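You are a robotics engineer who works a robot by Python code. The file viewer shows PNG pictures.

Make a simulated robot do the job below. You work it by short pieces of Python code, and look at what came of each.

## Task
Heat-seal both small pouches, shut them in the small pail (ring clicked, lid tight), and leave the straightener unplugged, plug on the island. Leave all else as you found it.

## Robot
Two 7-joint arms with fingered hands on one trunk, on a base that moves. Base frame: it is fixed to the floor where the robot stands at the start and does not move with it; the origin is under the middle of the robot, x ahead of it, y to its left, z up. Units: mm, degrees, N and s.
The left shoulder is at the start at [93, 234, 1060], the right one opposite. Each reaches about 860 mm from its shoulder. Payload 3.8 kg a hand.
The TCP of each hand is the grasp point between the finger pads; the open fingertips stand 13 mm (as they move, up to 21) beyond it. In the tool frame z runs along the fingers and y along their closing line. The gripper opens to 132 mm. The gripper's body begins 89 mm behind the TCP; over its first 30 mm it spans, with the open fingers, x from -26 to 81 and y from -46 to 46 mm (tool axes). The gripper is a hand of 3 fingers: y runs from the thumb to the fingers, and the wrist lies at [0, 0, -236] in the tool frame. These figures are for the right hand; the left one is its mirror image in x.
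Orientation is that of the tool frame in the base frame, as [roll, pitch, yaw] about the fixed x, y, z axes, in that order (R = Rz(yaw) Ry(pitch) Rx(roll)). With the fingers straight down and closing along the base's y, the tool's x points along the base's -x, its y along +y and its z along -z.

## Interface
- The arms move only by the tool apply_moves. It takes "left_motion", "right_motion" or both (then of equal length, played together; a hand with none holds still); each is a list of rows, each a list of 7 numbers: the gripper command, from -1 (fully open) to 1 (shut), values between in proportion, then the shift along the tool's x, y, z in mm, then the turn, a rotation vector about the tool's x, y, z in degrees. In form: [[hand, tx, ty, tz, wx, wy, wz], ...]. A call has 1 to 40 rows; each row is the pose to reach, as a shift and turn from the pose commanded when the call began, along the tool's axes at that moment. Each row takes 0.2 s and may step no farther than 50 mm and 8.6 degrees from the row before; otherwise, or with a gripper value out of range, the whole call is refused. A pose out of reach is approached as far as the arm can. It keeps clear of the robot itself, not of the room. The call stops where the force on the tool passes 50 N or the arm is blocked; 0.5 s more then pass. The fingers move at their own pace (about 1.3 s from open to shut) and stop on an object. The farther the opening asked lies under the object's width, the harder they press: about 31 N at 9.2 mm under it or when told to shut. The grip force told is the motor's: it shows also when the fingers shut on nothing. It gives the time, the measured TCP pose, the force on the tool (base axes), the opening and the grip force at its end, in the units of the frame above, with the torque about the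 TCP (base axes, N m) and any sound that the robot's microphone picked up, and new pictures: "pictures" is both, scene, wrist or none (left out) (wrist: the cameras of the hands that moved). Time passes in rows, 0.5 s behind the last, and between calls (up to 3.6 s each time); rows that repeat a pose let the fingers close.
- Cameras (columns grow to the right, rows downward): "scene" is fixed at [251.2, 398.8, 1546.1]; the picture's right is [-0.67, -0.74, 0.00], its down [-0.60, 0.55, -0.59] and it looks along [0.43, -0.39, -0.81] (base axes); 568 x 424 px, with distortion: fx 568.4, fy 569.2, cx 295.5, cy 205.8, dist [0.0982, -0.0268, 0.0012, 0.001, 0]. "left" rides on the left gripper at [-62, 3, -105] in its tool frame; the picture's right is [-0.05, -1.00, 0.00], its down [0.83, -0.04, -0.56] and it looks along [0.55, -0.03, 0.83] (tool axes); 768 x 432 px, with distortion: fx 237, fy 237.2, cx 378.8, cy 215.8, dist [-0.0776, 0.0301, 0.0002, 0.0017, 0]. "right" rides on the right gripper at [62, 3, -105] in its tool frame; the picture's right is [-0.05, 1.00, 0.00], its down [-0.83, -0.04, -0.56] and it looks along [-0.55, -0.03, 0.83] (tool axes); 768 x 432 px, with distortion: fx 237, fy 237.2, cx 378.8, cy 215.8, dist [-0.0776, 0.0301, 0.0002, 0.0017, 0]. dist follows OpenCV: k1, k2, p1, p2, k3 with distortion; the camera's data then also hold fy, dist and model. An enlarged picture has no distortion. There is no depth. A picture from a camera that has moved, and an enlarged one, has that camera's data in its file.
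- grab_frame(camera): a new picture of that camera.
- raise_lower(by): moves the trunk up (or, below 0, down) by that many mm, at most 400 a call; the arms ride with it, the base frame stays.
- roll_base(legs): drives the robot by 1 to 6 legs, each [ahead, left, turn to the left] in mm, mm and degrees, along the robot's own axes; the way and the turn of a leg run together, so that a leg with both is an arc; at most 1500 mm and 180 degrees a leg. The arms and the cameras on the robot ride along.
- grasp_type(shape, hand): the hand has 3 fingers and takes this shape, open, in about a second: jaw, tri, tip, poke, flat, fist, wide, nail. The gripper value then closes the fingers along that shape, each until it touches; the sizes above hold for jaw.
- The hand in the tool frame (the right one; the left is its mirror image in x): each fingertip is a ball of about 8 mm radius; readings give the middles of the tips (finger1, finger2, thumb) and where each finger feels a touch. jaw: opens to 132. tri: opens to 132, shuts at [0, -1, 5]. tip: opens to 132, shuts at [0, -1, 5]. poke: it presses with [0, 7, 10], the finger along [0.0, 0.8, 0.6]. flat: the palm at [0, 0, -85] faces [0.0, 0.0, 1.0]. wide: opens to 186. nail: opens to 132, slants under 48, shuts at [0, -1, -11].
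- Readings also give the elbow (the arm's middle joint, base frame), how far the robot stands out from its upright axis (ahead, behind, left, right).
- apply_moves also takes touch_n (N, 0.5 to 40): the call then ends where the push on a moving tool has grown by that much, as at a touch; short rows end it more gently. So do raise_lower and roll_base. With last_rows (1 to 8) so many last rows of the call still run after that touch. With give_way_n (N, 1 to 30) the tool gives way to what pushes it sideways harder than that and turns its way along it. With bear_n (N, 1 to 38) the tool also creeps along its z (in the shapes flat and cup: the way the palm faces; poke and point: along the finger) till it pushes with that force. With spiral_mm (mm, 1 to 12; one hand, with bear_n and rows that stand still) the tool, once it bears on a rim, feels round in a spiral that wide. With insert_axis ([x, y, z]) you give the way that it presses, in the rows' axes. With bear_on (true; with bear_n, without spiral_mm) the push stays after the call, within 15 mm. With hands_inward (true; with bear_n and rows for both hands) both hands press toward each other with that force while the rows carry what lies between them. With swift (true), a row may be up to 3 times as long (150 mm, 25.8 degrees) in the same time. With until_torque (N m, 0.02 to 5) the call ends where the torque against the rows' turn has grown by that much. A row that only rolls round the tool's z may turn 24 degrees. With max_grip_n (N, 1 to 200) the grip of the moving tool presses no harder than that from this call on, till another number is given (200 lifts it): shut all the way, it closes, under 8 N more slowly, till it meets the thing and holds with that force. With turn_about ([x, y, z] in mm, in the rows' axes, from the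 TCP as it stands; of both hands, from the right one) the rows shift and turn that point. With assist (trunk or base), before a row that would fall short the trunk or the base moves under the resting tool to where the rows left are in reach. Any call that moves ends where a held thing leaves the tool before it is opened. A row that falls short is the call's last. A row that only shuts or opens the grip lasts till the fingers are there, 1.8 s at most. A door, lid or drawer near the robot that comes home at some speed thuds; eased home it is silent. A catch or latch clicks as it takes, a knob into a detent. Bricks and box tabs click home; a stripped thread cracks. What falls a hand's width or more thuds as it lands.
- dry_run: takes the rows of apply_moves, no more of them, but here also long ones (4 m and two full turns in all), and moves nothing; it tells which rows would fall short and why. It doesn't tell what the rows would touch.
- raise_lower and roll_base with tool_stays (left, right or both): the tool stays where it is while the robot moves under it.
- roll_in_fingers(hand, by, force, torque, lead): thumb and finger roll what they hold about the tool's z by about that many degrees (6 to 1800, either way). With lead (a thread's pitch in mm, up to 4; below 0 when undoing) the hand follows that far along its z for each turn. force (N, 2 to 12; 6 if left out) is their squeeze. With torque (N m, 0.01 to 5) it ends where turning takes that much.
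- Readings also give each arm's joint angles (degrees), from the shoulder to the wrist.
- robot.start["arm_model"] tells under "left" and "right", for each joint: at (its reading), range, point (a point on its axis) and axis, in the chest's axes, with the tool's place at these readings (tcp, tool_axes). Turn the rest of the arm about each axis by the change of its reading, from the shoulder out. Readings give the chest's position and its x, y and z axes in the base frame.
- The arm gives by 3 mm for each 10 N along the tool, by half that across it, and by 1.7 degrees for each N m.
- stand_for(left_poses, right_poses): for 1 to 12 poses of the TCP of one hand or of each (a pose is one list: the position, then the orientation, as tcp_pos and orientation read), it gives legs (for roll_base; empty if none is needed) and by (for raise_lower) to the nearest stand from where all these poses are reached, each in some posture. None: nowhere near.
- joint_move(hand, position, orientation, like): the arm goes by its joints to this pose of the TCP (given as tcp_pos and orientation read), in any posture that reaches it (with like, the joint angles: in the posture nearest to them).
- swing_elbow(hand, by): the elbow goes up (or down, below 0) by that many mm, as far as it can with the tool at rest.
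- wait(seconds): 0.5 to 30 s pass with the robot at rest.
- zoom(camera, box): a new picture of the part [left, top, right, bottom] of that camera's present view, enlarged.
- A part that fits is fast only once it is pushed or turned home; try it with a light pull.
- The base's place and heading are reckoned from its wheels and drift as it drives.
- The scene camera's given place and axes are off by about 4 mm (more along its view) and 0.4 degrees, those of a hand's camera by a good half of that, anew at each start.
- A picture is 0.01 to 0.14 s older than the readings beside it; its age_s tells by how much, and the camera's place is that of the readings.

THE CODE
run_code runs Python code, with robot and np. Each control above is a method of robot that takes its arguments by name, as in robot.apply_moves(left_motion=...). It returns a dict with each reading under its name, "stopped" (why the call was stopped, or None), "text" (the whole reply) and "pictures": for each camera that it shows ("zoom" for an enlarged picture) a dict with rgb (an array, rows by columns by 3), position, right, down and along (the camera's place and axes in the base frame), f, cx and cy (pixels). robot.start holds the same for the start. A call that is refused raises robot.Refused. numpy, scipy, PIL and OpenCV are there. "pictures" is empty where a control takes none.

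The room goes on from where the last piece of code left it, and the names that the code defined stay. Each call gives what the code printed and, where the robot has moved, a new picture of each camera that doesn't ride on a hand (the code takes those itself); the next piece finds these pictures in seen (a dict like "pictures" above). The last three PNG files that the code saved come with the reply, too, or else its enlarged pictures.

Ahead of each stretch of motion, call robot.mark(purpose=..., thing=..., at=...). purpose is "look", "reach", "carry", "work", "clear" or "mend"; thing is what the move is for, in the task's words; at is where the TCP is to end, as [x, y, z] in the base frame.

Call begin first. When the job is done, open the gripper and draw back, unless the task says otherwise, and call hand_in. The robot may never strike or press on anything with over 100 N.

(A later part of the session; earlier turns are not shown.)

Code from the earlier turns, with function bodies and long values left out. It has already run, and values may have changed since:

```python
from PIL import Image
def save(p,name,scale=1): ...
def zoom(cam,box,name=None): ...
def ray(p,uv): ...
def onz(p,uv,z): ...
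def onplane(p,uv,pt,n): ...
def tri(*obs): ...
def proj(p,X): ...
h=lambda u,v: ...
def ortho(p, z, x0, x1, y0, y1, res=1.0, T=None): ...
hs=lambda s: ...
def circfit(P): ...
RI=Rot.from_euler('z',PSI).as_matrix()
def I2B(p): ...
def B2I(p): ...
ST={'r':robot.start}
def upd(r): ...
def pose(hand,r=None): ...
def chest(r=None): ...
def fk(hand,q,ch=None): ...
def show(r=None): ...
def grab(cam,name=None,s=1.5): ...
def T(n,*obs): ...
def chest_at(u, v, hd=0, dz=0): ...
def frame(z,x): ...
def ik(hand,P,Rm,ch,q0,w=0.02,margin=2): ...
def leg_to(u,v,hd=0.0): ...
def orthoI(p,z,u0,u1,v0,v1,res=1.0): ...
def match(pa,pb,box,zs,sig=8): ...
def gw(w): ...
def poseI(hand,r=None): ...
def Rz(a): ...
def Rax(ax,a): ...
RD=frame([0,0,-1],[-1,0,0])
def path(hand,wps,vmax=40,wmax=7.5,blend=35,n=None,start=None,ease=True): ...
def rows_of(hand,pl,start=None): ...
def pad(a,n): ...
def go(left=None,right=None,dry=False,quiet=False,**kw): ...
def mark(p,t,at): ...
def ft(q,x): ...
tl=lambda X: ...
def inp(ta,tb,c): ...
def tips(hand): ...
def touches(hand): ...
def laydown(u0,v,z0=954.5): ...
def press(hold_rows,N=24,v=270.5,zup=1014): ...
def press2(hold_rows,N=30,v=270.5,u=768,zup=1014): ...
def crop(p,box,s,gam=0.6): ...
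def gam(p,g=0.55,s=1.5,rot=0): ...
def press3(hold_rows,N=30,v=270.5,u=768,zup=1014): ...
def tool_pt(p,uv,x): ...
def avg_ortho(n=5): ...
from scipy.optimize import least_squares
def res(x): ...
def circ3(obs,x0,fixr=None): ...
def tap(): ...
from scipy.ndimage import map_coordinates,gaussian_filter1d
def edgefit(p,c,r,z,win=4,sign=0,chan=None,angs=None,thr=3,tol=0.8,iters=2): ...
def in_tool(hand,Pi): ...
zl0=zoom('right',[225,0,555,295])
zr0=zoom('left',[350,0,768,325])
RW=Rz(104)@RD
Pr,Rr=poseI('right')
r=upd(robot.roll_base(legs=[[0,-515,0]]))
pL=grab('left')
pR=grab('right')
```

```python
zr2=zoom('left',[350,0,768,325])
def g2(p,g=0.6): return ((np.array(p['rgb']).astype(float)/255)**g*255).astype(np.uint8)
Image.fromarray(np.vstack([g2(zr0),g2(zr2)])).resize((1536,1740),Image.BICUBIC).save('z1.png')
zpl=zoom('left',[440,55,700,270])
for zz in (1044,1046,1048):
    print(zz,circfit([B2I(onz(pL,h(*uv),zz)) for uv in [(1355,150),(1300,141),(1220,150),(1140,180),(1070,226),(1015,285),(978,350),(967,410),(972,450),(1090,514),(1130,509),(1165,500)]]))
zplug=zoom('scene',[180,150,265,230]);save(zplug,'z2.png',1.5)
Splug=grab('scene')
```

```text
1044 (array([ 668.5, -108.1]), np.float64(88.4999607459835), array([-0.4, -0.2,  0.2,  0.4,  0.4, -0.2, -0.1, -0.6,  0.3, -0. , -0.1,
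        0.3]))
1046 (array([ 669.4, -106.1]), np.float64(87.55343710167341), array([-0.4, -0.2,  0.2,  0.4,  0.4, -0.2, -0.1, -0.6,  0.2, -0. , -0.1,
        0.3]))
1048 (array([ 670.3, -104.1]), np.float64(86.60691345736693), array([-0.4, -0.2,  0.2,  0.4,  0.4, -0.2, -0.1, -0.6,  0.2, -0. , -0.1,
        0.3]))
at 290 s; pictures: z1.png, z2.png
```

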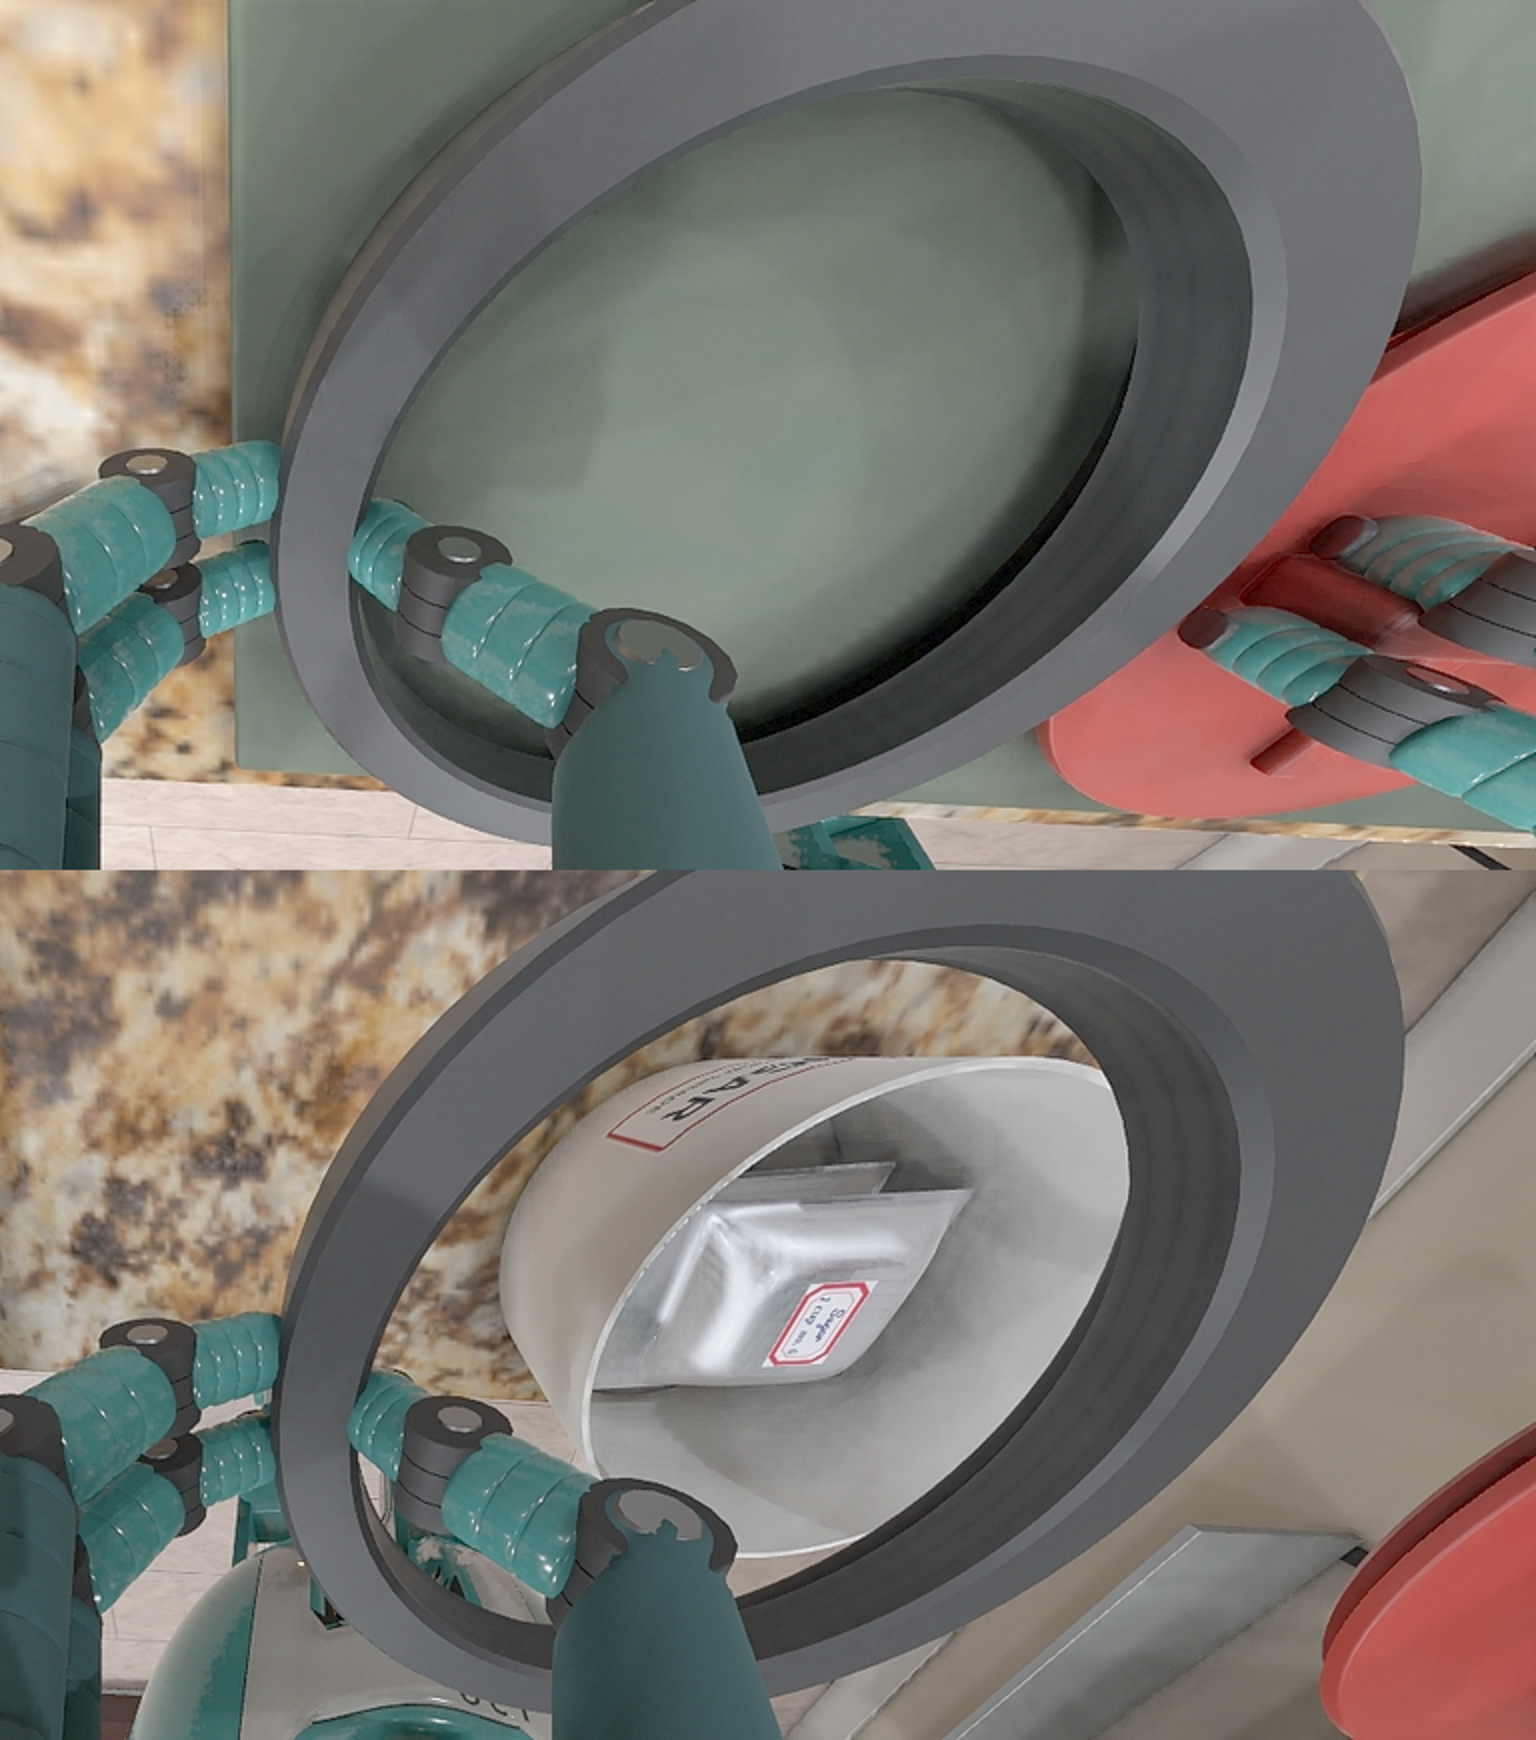

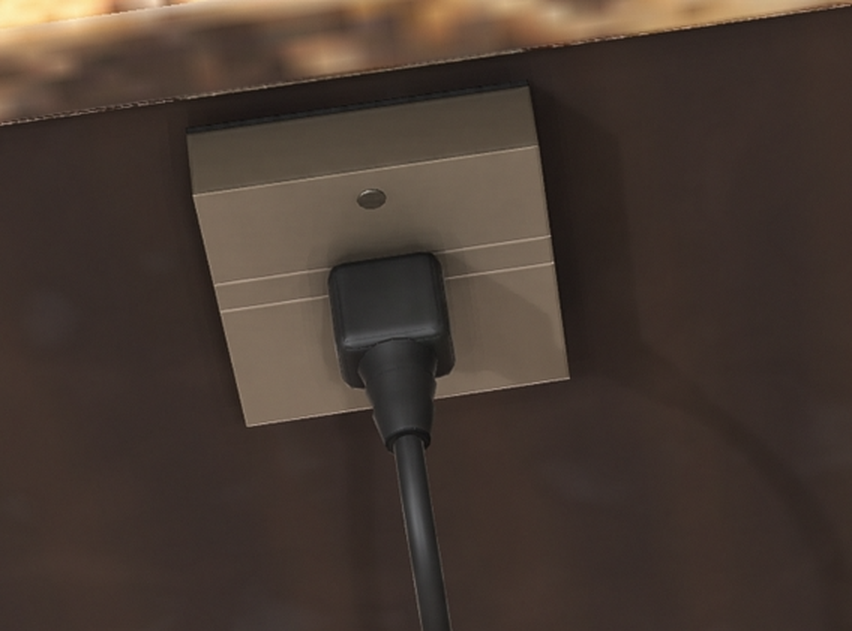

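```python
def rayI(p,uv):
    o=B2I(p['position']);q=B2I(onz(p,uv,o[2]-100));d=q-o
    return o,d/np.linalg.norm(d)
def fit_ring(p,sets,x0):
    rays=[[rayI(p,h(*uv)) for uv in pts] for pts,_ in sets]
    def res(x):
        n=np.array([x[3],x[4],1.]);n/=np.linalg.norm(n);out=[]
        for (pts,rr),rs in zip(sets,rays):
            for o,d in rs:
                Q=o+d*((x[:3]-o)@n)/(d@n);out.append(np.linalg.norm(Q-x[:3])-rr)
        return out
    s=least_squares(res,x0);return s.x,np.abs(s.fun).max()
inn=[(990,54),(880,64),(760,104),(640,163),(540,236),(450,335),(385,440),(1100,70),(1200,125),(1260,205),(1275,300),(1255,400),(1205,500),(1130,598),(1040,680),(940,745),(352,600),(375,690),(430,760),(500,798)]
out=[(1365,10),(1398,90),(1404,180),(1385,300),(1335,410),(1260,525),(1160,630),(1050,715),(930,780),(800,828)]
x,e=fit_ring(zr2,[(inn,77.4),(out,93.6)],[690,-8,1130,0,0]);print(np.round(x[:3],1),np.degrees(x[3:]),e,in_tool('left',x[:3]))
inn0=[(990,54),(880,64),(760,104),(640,163),(540,236),(450,335),(385,440),(1100,66),(1200,115),(1265,195),(1287,300),(1268,400),(1218,500),(1140,598),(1050,680),(950,745),(352,600),(375,690),(430,760),(500,798)]
out0=[(1372,10),(1412,90),(1421,180),(1403,300),(1355,410),(1278,525),(1175,630),(1060,715),(940,780)]
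x0_,e=fit_ring(zr0,[(inn0,77.4),(out0,93.6)],[719,871,949,0,0]);print(np.round(x0_[:3],1),np.degrees(x0_[3:]),e)
print(poseI('left'))
```

```text
[ 691.    -8.1 1132.4] [ 1.3 -0.2] 3.097089033054502 [ -1.  -84.8  -6.6]
[720.4 869.1 951.9] [ 1.3 -0. ] 2.500726452122649
(array([ 690.2,   76.7, 1125.6]), array([[-1.,  0., -0.],
       [ 0.,  1., -0.],
       [ 0., -0., -1.]]))
at 290 s; pictures: none, as the robot has not moved
```

```python
RR=Rax([1,0,0],-0.7)@RD
PC=np.array([669.3,-105.4])
mark('carry','ring, onto the small pail',[PC[0],PC[1]+84.2,1060])
Hl=np.array([PC[0],PC[1]+84.2,1083])
pl_l=path('left',[(Hl+[2,15,25],RR,None),(Hl,RR,None)],vmax=18,blend=20)
Pr,Rr=poseI('right')
pl_r=path('right',[((682,-322,1150),RW,None)],n=len(pl_l)-2)
r=go(left=pl_l,right=pl_r)
zr3=zoom('left',[350,0,768,325]);Image.fromarray(g2(zr3)).resize((1536,870),Image.BICUBIC).save('z1.png')
zq=zoom('right',[280,230,500,400]);Image.fromarray(g2(zq)).resize((1536,870),Image.BICUBIC).save('z2.png')
zs=zoom('scene',[490,0,568,90]);save(zs,'z3.png')
```

```text
t 292.6 stopped: None
left I [ 667.8  -22.6 1084.3] x [-1.0, 0.0, -0.0] y [0.0, 1.0, -0.01] z [0.0, -0.01, -1.0] F [ 0.1 -0.5 -0.1] T [0.08, 0.0, 0.0] w 15.8 g 31.0 q [106.8, 33.1, -67.2, 97.6, -76.0, 95.7, -1.7] elb [ 630.6  273.7 1280.5]
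right I [ 680.6 -324.  1149.4] x [0.24, -0.97, -0.0] y [-0.97, -0.24, 0.0] z [-0.0, 0.0, -1.0] F [-0.3  0.1 -0.2] T [-0.03, 0.02, 0.0] w 89.6 g 12.3 q [90.7, 87.6, -54.1, 106.6, 110.8, -107.7, -148.6] elb [ 464.7 -504.4 1286.6]
base [292.3   9.3] 0.6 trunk [-480.0, 1.0]
   left_touch : [[-9.9, 7.6, 3.7], [11.6, 9.0, 3.4], [0.1, -6.9, 2.3]]
   right_touch : [[7.1, 57.5, 2.6], [-7.4, 54.1, 4.6], [0.2, -48.3, 1.7]]
   left joints allow a turn about the tool's z of : [170.0, -180.0]
   right joints allow a turn about the tool's z of : [320.0, -20.0]
at 293 s; pictures: scene, z1.png, z2.png, z3.png
```

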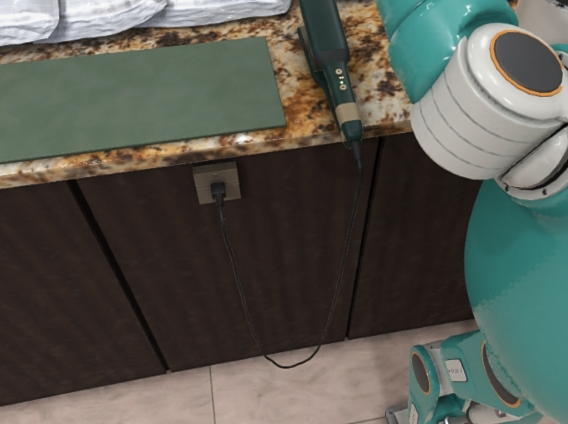

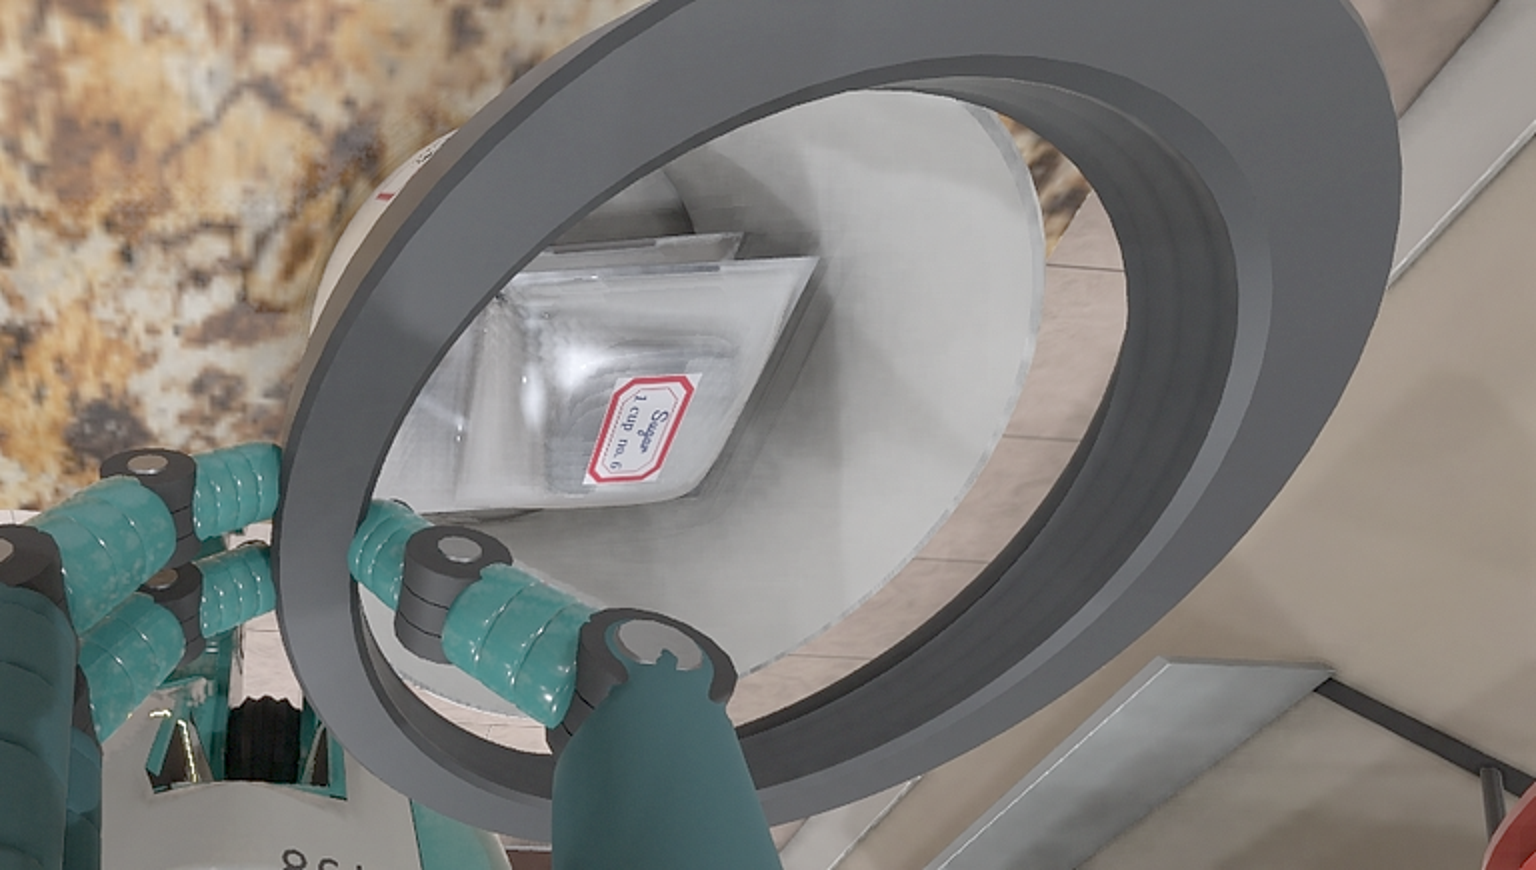

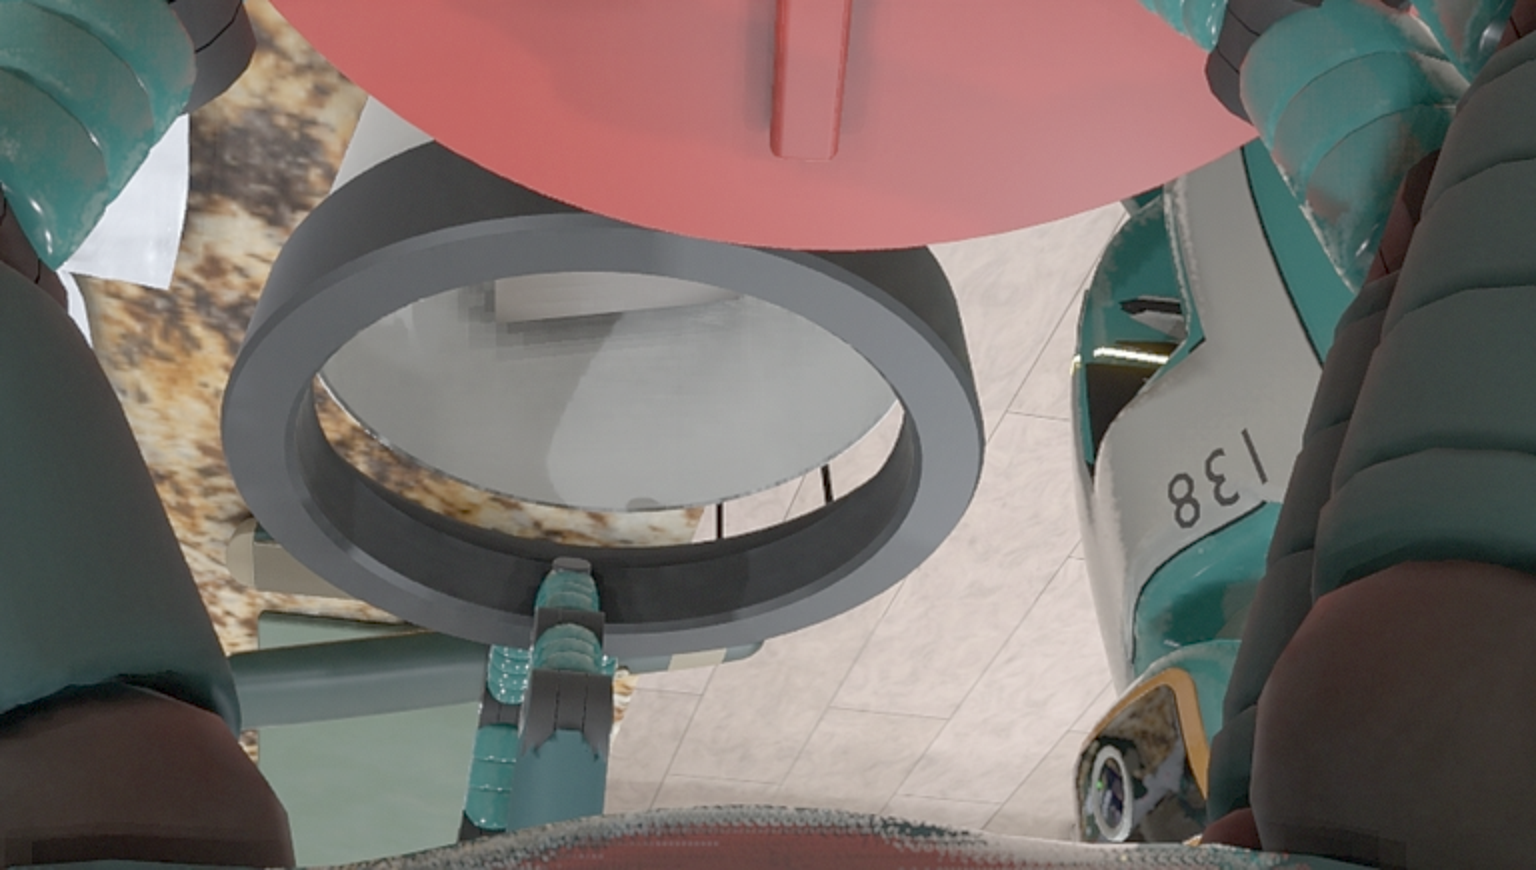

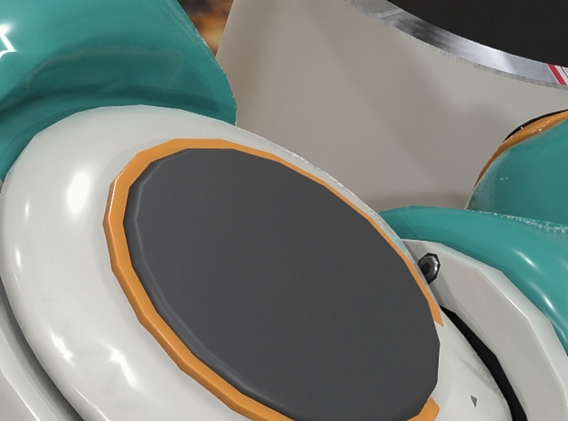

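```python
r3=[(985,107),(1020,160),(1040,220),(1045,270),(1035,345),(1005,425),(960,505),(900,575),(830,635),(760,674),(500,713),(440,695),(402,675)]
r2=[(1105,200),(1050,190),(1000,189),(930,197),(860,222),(780,265),(700,333),(640,408),(600,480),(584,550),(590,595),(745,687),(800,684),(865,668)]
print(circ3([(zr3,r3),(zr2,r2)],[669,-105,1046,88]))
for zz in (1044,1046,1048): print(zz,circfit([B2I(onz(zr3,h(*uv),zz)) for uv in r3])[:2],circfit([B2I(onz(zr2,h(*uv),zz)) for uv in r2])[:2])
P,Rm=poseI('left');Cr=P+Rm@np.array([0,-84.2,-4.6+1.1]);print('ring by hand',Cr)
rq=[(317,378),(350,420),(400,458),(470,488),(560,507),(640,512),(720,504),(800,480),(860,450),(900,415)]
iq=[(285,440),(310,365),(380,312),(470,282),(570,271),(680,280),(780,310),(860,358),(915,425),(922,490),(880,555),(800,602),(700,628),(450,608),(360,565),(305,505)]
for dz in (-2,0,2):
    print(dz,'rim',circ3([(zq,rq)],[669,-105,1046,88.3],fixr=88.3) if dz==0 else '',circfit([B2I(onz(zq,h(*uv),1046+dz)) for uv in rq])[:2],'ring',circfit([B2I(onz(zq,h(*uv),Cr[2]+dz)) for uv in iq])[:2])
```

```text
(array([ 667.5, -110.7, 1041.3,   90.1]), np.float64(1.59))
1044 (array([ 668. , -109.5]), np.float64(88.0072371363885)) (array([ 669. , -108.4]), np.float64(89.07116427648566))
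1046 (array([ 668.9, -108.3]), np.float64(86.7916675626679)) (array([ 669.9, -106.4]), np.float64(88.11853150352131))
1048 (array([ 669.8, -107. ]), np.float64(85.57609798895322)) (array([ 670.7, -104.4]), np.float64(87.16589873055432))
ring by hand [ 667.6 -106.7 1089. ]
-2 rim  (array([ 666.6, -104.9]), np.float64(92.83071259151713)) ring (array([ 666.3, -103.1]), np.float64(80.61156719146139))
0 rim (array([ 667.9, -118.8, 1054.4,   88.3]), np.float64(1.1)) (array([ 666.9, -107.6]), np.float64(91.94787176800699)) ring (array([ 666.6, -106.5]), np.float64(79.6480329237222))
2 rim  (array([ 667.1, -110.2]), np.float64(91.06503094450306)) ring (array([ 666.9, -109.8]), np.float64(78.68449865598001))
at 293 s; pictures: none, as the robot has not moved
```

```python
Tl=np.array([668.,-24.1,0])
r=go(left=[(Tl+[0,0,z_],RR,1.0) for z_ in (1080,1076,1072,1068,1064,1060,1056,1052)],touch_n=4)
zr4=zoom('left',[350,0,768,325]);Image.fromarray(g2(zr4)).save('z1.png')
zq4=zoom('right',[280,230,500,400]);Image.fromarray(g2(zq4)).save('z2.png')
```

```text
t 294.1 stopped: stopped in row 5 (left hand): the force on the tool changed by as much as was asked; the commanded pose now lies on the row's line, as far along as the tool got
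left I [ 669.3  -25.  1072.9] x [-1.0, 0.0, 0.01] y [0.0, 1.0, -0.01] z [-0.01, -0.01, -1.0] F [-0.1  0.4  0.4] T [0.06, 0.01, 0.0] w 15.9 g 31.0 q [105.9, 32.5, -67.9, 97.5, -76.7, 95.1, -1.8] elb [ 631.5  271.5 1272.9]
right I [ 680.6 -323.7 1149.3] x [0.24, -0.97, -0.0] y [-0.97, -0.24, 0.0] z [-0.0, 0.0, -1.0] F [-0.8 -0.8  0.2] T [0.01, -0.01, 0.0] w 89.6 g 11.9 q [90.7, 87.6, -54.1, 106.6, 110.8, -107.7, -148.5] elb [ 465.  -504.9 1282.6]
base [292.3   9.3] 0.6 trunk [-480.0, 1.0]
   left_touch : [[-10.0, 8.9, 4.3], [10.8, 8.7, 3.6], [-0.6, -6.5, 1.9]]
   right_touch : [[7.4, 56.3, 2.8], [-6.9, 53.6, 3.9], [0.3, -48.4, 2.2]]
   left joints allow a turn about the tool's z of : [170.0, -230.0]
   stopped in row 5 (left hand) : the force on the tool changed by as much as was asked; the commanded pose now lies on the row's line, as far along as the tool got
at 294 s; pictures: scene, z1.png, z2.png
```

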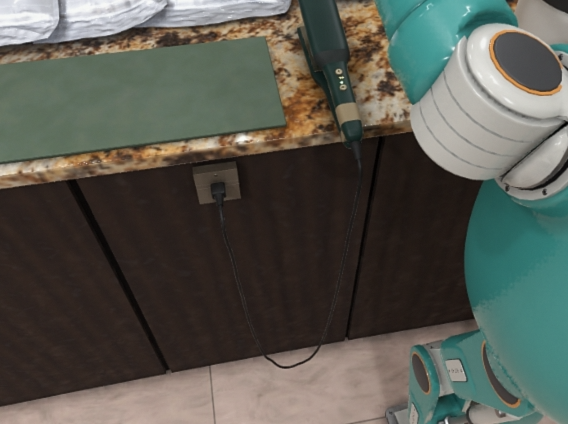

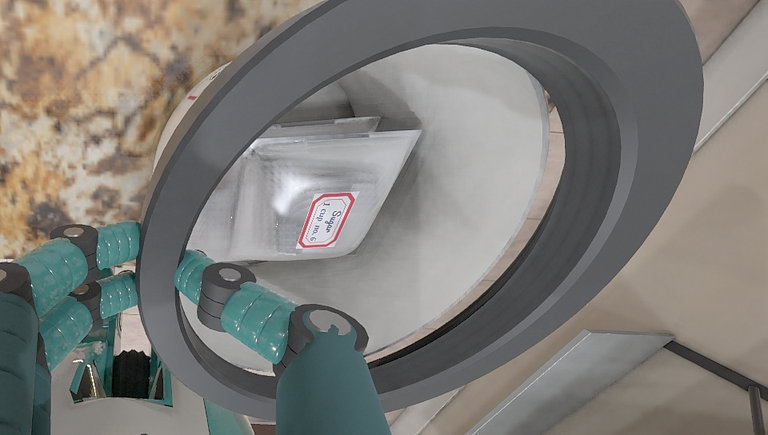

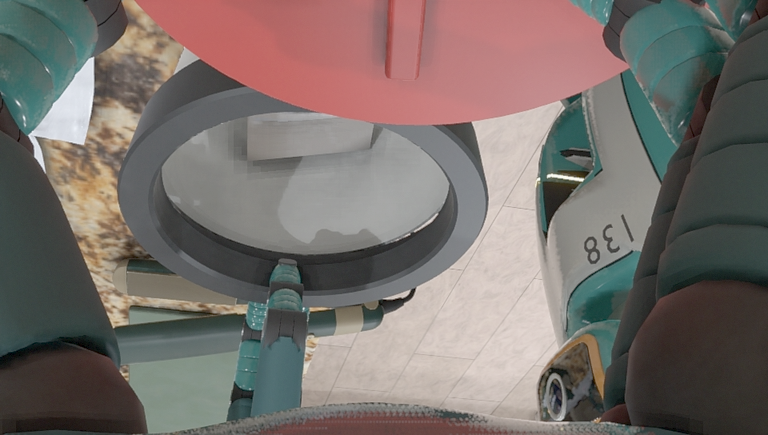

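```python
zA=zoom('left',[560,20,730,300]);Image.fromarray(g2(zA,0.5)).resize((1536,870),Image.BICUBIC).save('z1.png')
zB=zoom('right',[315,290,430,360]);Image.fromarray(g2(zB,0.5)).resize((1536,870),Image.BICUBIC).save('z2.png')
zC=zoom('scene',[505,0,568,45]);Image.fromarray(g2(zC,0.6)).resize((1136,842),Image.BICUBIC).save('z3.png')
print(np.array(zC['rgb']).shape)
```

```text
(421, 568, 3)
at 294 s; pictures: z1.png, z2.png, z3.png
```

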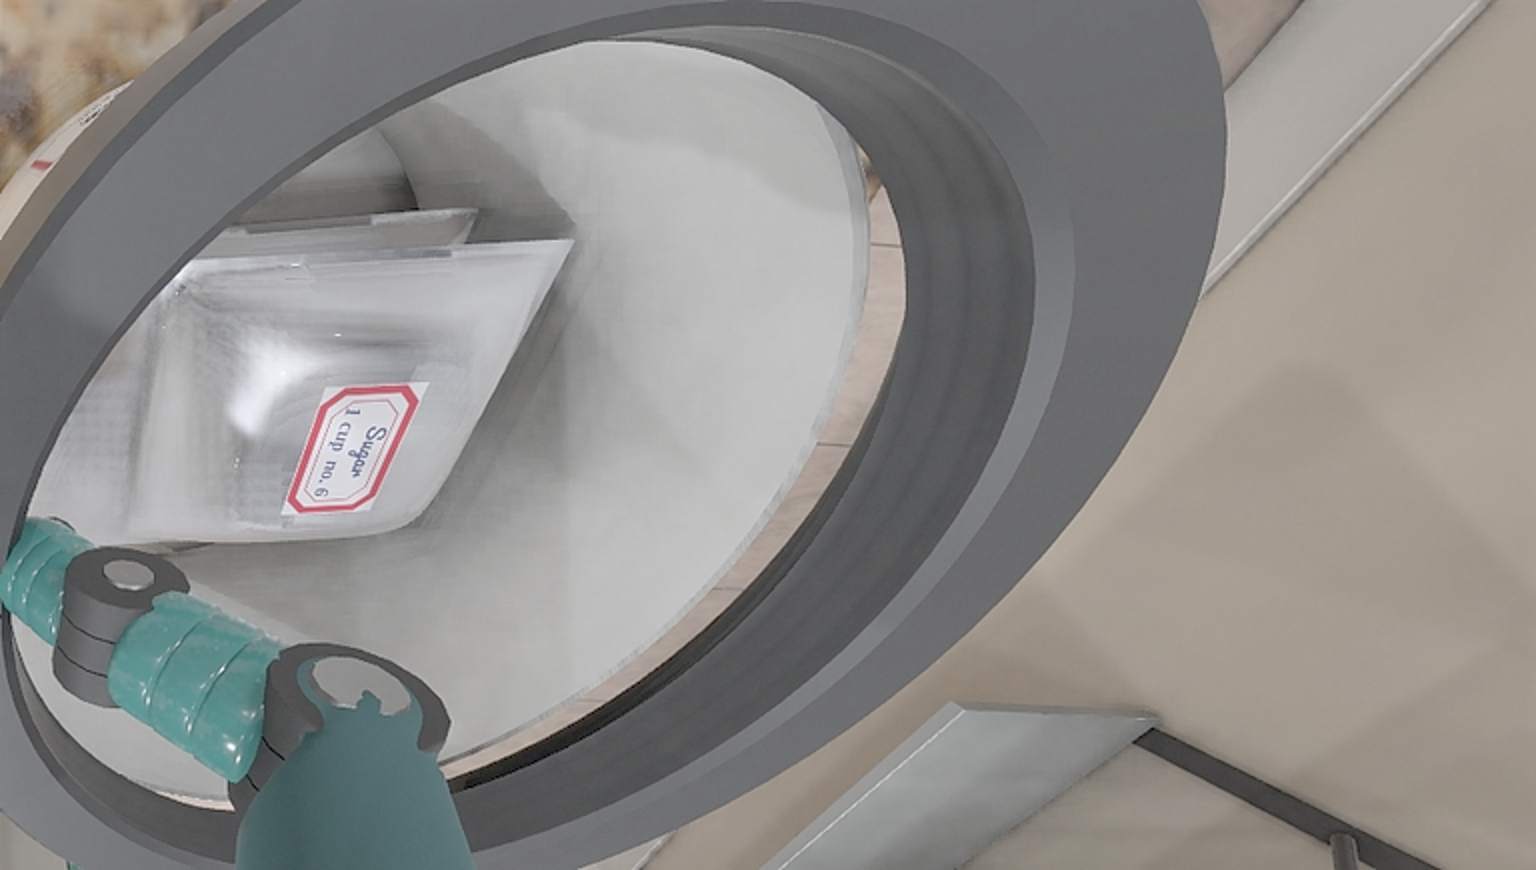

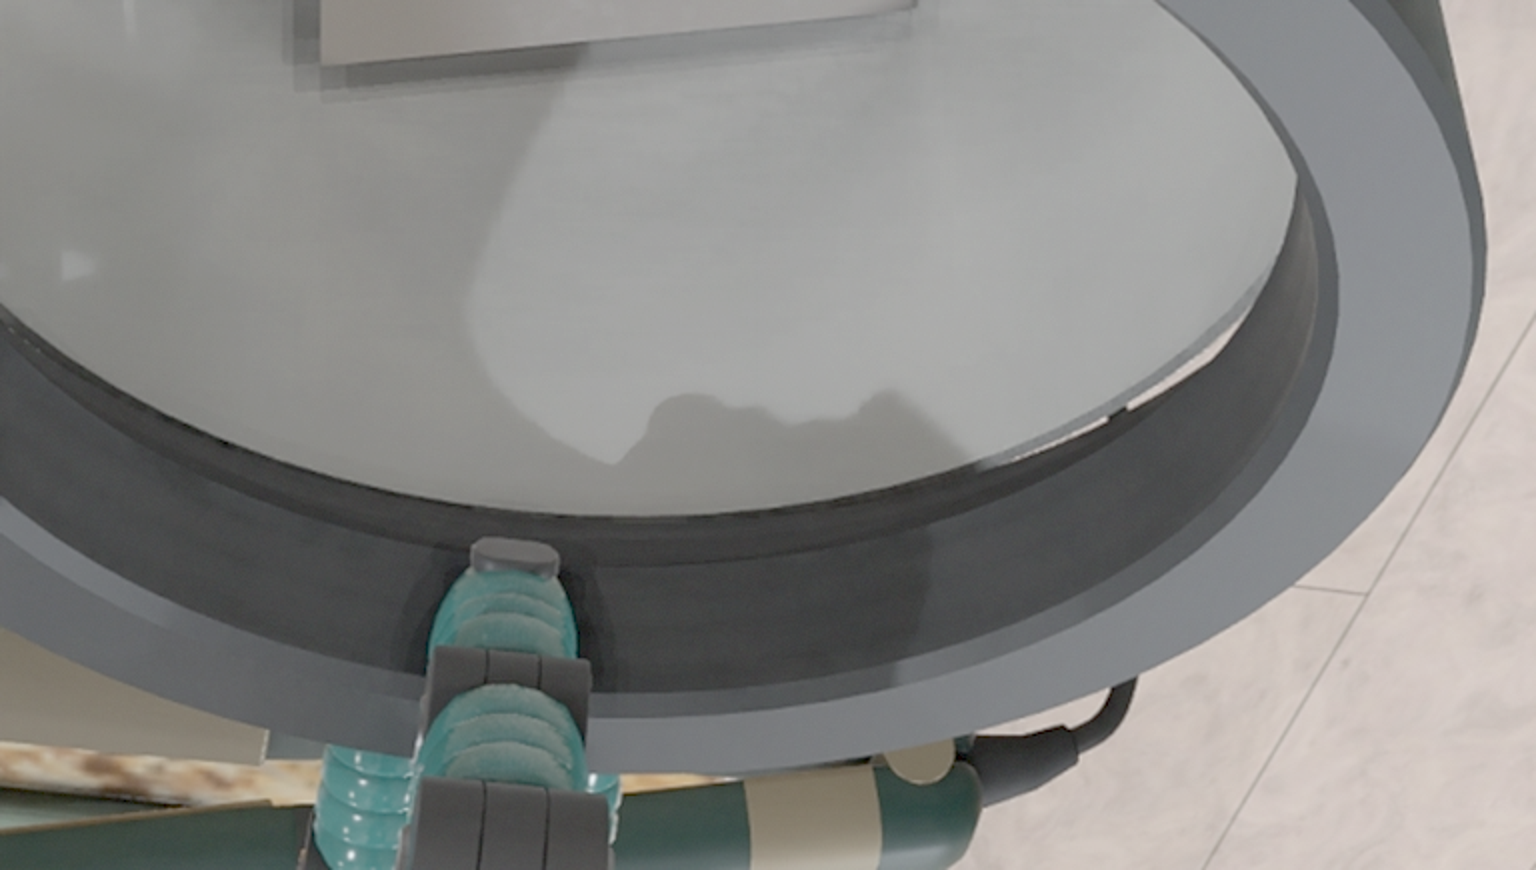

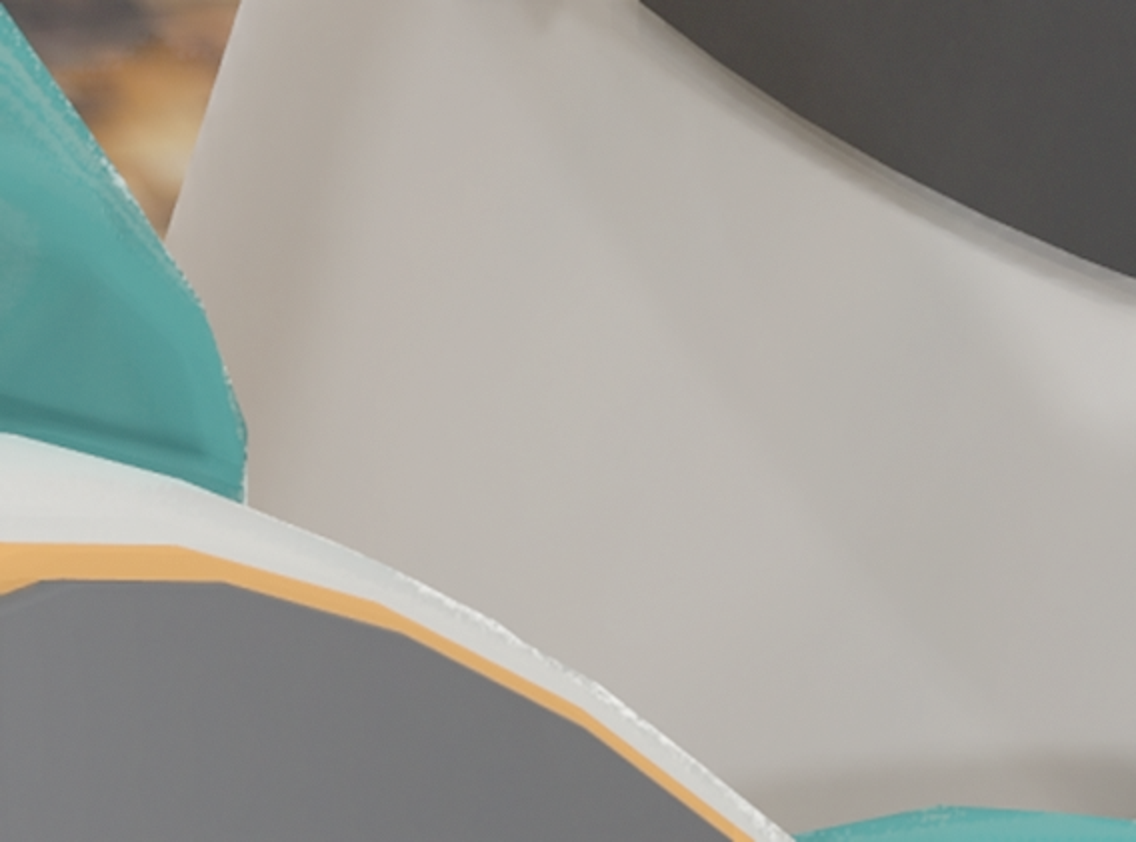

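```python
def polar(p,pts,z,c): 
    Q=np.array([B2I(onz(p,h(*uv),z)) for uv in pts])[:,:2]-c
    return np.c_[np.degrees(np.arctan2(Q[:,1],Q[:,0]))%360,np.linalg.norm(Q,axis=1)].round(1).tolist()
c=np.array([668.9,-108.3])
print('L rim',polar(zA,[(868,230),(862,310),(835,400),(785,500),(720,590),(640,660),(560,712),(470,755),(200,801),(150,785)],1046,c))
print('L skirt',polar(zA,[(897,345),(865,430),(815,505),(745,595),(665,665),(580,720),(500,760),(450,780)],1046,c))
print('R skirt',polar(zB,[(20,325),(120,395),(250,455),(400,497),(560,515),(700,516),(850,498),(1000,465),(1100,425),(1200,372)],1046,c))
print('R rim',polar(zB,[(1020,457),(1100,420),(1170,375),(1240,318)],1046,c))
c2=np.array([666.9,-107.6]);print('R rim earlier',polar(zq,rq,1046,c))
```

```text
L rim [[311.6, 85.6], [301.7, 85.3], [290.2, 84.9], [276.0, 85.3], [261.5, 86.8], [247.6, 86.1], [234.3, 85.2], [219.1, 84.5], [171.1, 87.1], [160.5, 85.2]]
L skirt [[295.3, 92.4], [284.9, 93.1], [275.1, 92.3], [261.5, 93.4], [248.5, 93.0], [235.4, 92.0], [222.9, 91.4], [214.8, 91.5]]
R skirt [[43.0, 88.7], [54.9, 89.9], [67.9, 90.8], [81.3, 91.4], [95.0, 91.0], [106.8, 91.2], [119.9, 91.3], [133.2, 92.8], [142.9, 93.1], [153.4, 94.0]]
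R rim [[135.1, 92.6], [143.4, 92.2], [151.6, 91.4], [160.9, 91.0]]
R rim earlier [[24.8, 89.4], [38.4, 91.0], [53.0, 92.4], [69.2, 92.5], [88.0, 92.0], [104.3, 92.8], [120.7, 93.4], [138.5, 93.5], [153.3, 94.6], [166.2, 94.4]]
at 294 s; pictures: none, as the robot has not moved
```

```python
Tl=np.array([670.,-21.4,0])
rows=[(np.array([669.6,-23.5,1074.5]),RR,1.0)]+[(Tl+[0,0,z_],RR,1.0) for z_ in (1074.5,1072,1068,1064,1060,1056,1052)]
r=go(left=rows,touch_n=5)
zr4=zoom('left',[350,0,768,325]);Image.fromarray(g2(zr4)).save('z1.png')
zq4=zoom('right',[280,230,500,400]);Image.fromarray(g2(zq4)).save('z2.png')
```

```text
t 296.3 stopped: stopped in row 8 (left hand): the force on the tool changed by as much as was asked; the commanded pose now lies on the row's line, as far along as the tool got
left I [ 669.2  -20.5 1059.8] x [-1.0, -0.0, -0.01] y [-0.0, 1.0, -0.01] z [0.01, -0.01, -1.0] F [ 0.5 -0.1  1.5] T [0.07, 0.02, 0.0] w 15.9 g 31.0 q [104.6, 33.1, -68.7, 99.2, -78.2, 93.9, -0.8] elb [ 633.1  278.9 1265. ]
right I [ 680.3 -323.7 1149.3] x [0.24, -0.97, -0.0] y [-0.97, -0.24, 0.0] z [-0.0, 0.0, -1.0] F [ 0.2  0.4 -0.7] T [0.04, -0.01, 0.0] w 89.6 g 12.3 q [90.7, 87.6, -54.1, 106.6, 110.8, -107.7, -148.5] elb [ 465.  -504.9 1282.6]
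base [292.3   9.3] 0.6 trunk [-480.0, 1.0]
   left_touch : [[-10.2, 9.5, 4.5], [11.1, 8.4, 3.7], [0.5, -6.0, 1.8]]
   right_touch : [[7.2, 56.7, 3.2], [-6.9, 53.5, 3.1], [0.4, -48.3, 1.9]]
   left joints allow a turn about the tool's z of : [170.0, -230.0]
   stopped in row 8 (left hand) : the force on the tool changed by as much as was asked; the commanded pose now lies on the row's line, as far along as the tool got
at 296 s; pictures: scene, z1.png, z2.png
```

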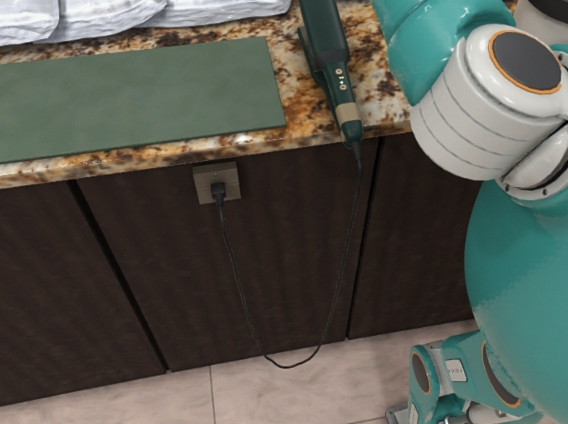

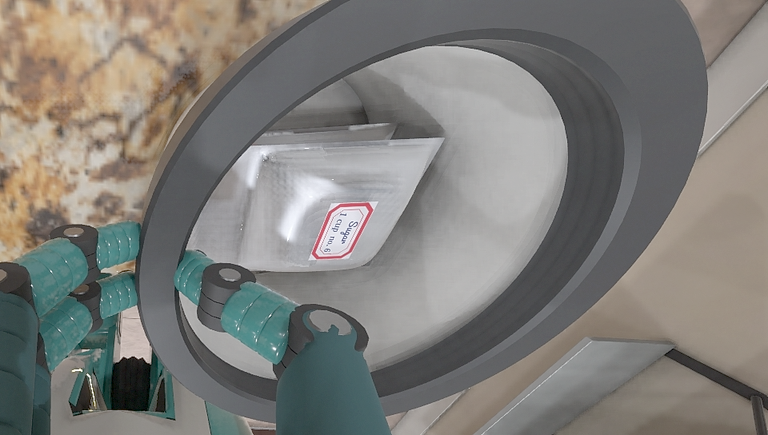

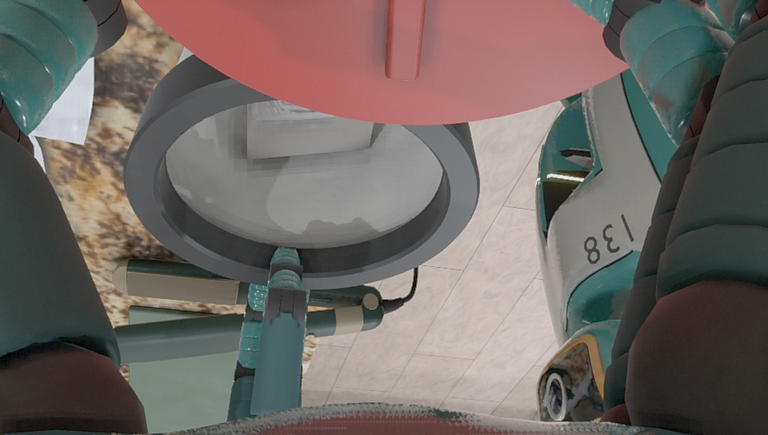

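```python
mark('work','ring, press it home on the small pail',[669.5,-21,1055])
P,Rm=poseI('left')
r=go(left=[(P,RR,1.0)]*6,bear_n=28)
print(r['left_fingertips'])
zr5=zoom('left',[350,0,768,325]);zq5=zoom('right',[280,230,500,400])
Image.fromarray(np.vstack([np.hstack([g2(zr4),g2(zr5)]),np.hstack([g2(zq4),g2(zq5)])])).save('z1.png')
```

```text
t 297.6 stopped: None
left I [ 668.3  -18.8 1055.8] x [-1.0, 0.0, 0.0] y [0.0, 1.0, -0.02] z [-0.0, -0.02, -1.0] F [-1.1  2.4 27. ] T [0.13, 0.01, 0.01] w 16.6 g 30.6 q [103.9, 33.1, -68.6, 99.1, -78.5, 93.4, -1.7] elb [ 635.2  280.9 1262.4]
right I [ 681.1 -323.2 1148. ] x [0.24, -0.97, -0.0] y [-0.97, -0.24, 0.0] z [-0.0, 0.0, -1.0] F [0.4 0.3 0.5] T [0.01, 0.02, 0.0] w 89.6 g 11.5 q [90.5, 87.5, -54.2, 106.5, 110.8, -107.6, -148.6] elb [ 467.5 -504.8 1282. ]
base [292.3   9.3] 0.6 trunk [-480.0, 1.0]
   left_mean force : [1.1, 2.03, 23.15]
   left_touch : [[-10.8, 8.5, 3.1], [11.1, 8.7, 3.8], [0.1, -6.7, 0.8]]
   right_mean force : [0.13, 0.06, -0.12]
   right_touch : [[7.7, 57.2, 3.7], [-7.1, 54.1, 4.0], [0.1, -48.2, 2.3]]
   left joints allow a turn about the tool's z of : [170.0, -230.0]
[[-12.2, 13.7, 3.6], [11.9, 13.6, 3.9], [0.5, -10.8, 1.6]]
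at 298 s; pictures: scene, z1.png
```

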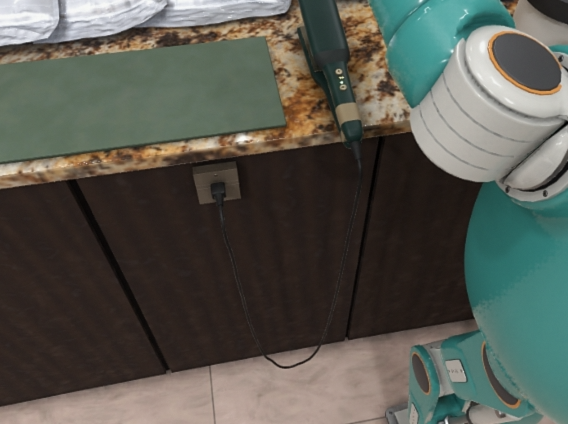

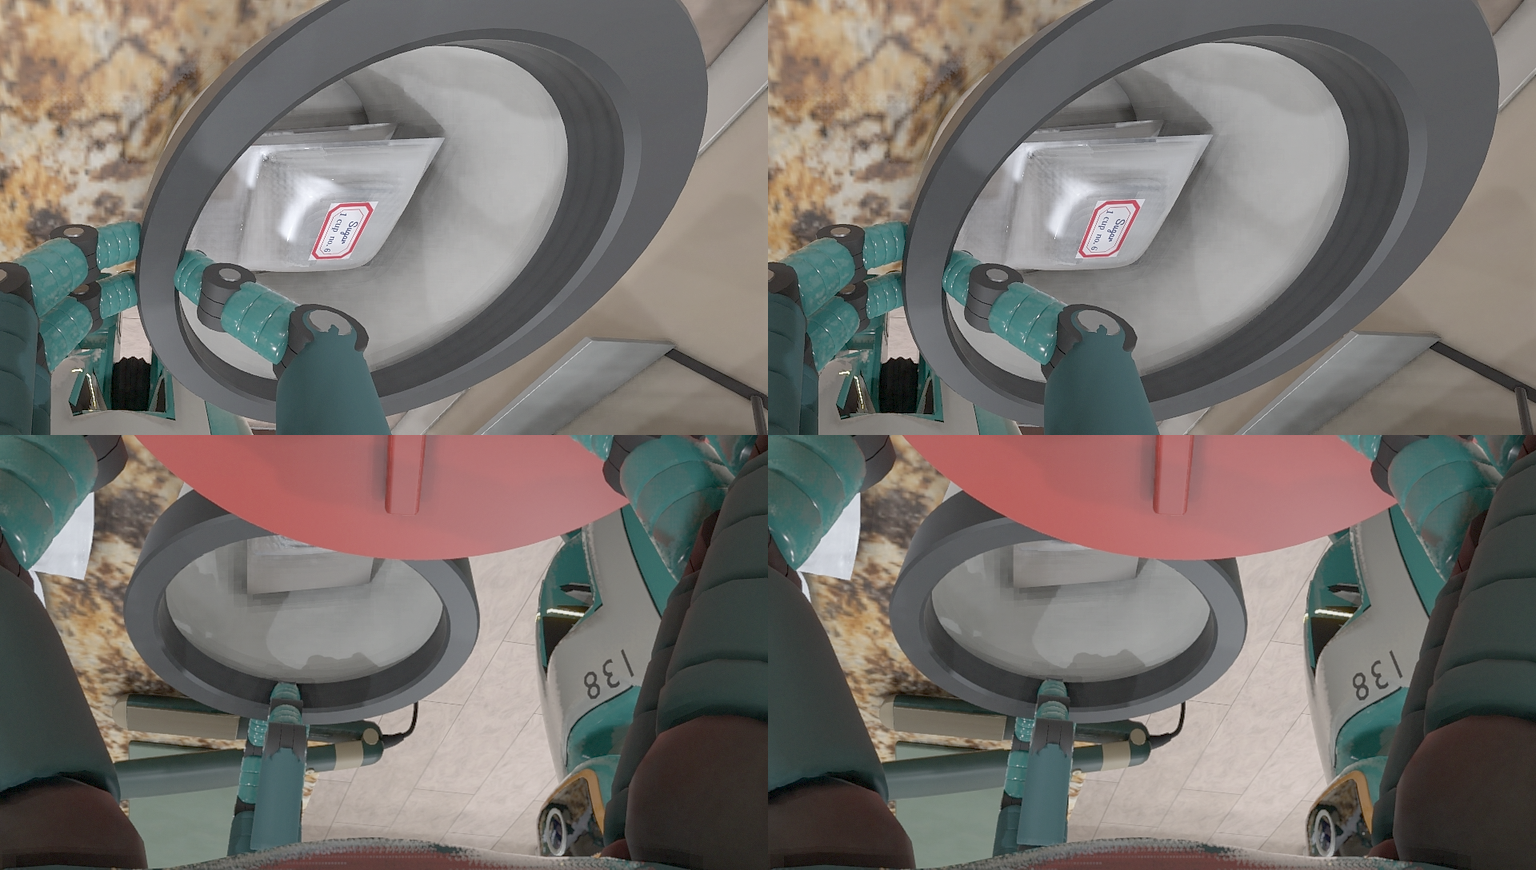

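```python
def edgepts(p,c,n,r,win,sign,chan,thr=10,angs=range(0,360,3)):
    a=np.array(p['rgb']).astype(float);g=a@np.array(chan,float);n=np.array(n,float);n/=np.linalg.norm(n)
    e1=np.cross([0,1,0],n);e1/=np.linalg.norm(e1);e2=np.cross(n,e1);out=[]
    for t in np.radians(list(angs)):
        rs=np.arange(r-win,r+win,0.1);Q=c+np.outer(rs,np.cos(t)*e1+np.sin(t)*e2);uv=proj(p,Q@RI.T)
        if uv.min()<2 or uv[:,0].max()>g.shape[1]-3 or uv[:,1].max()>g.shape[0]-3: continue
        d=gaussian_filter1d(map_coordinates(g,[uv[:,1],uv[:,0]],order=1),2,order=1)*10*sign;i=np.argmax(d)
        if d[i]>thr and 2<i<len(rs)-3: out.append(uv[i])
    return np.array(out)
def rayI(p,uv):
    o=np.array(p['position'],float)@RI;q=np.array(onz(p,uv,o[2]-100),float)@RI;d=q-o
    return o,d/np.linalg.norm(d)
def fit5(p,uvs,r,x0,free=True):
    rs=[rayI(p,uv) for uv in uvs]
    def res(x):
        n=np.array([x[3],x[4],1.]) if free else np.array([0,0,1.]);n=n/np.linalg.norm(n)
        return [np.linalg.norm(o+d*((x[:3]-o)@n)/(d@n)-x[:3])-r for o,d in rs]+[0.001*x[3],0.001*x[4]]
    s=least_squares(res,x0,loss='cauchy',f_scale=0.2);return s.x,np.median(np.abs(s.fun)),len(uvs)
def lidpose(p,c0):
    x=np.r_[c0,0,0]
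    for win in (8,3):
        x,e,n=fit5(p,edgepts(p,x[:3],[x[3],x[4],1],85,win,-1,(1,-1,0)),85,x)
    return x,e,n
x,e,n=lidpose(zl0,[713.2,683.5,933]);print(x[:3].round(1),np.degrees(x[3:]).round(1),e,n)
zl4=zoom('right',[225,0,590,295]);P,Rm=poseI('right')
x,e,n=lidpose(zl4,P+Rm@np.array([2,14,16]));print(x[:3].round(1),np.degrees(x[3:]).round(1),e,n,in_tool('right',x[:3]),Rm.T@np.array([x[3],x[4],1]))
save(zl4,'z1.png')
```

```text
[714.2 683.4 933.5] [ 1.  -0.1] 0.01593052717400667 93
[ 668.1 -327.9 1130.5] [3.3 2.1] 0.06358437660442462 87 [ 1.5 13.7 17.6] [-0.  -0.1 -1. ]
at 298 s; pictures: z1.png
```

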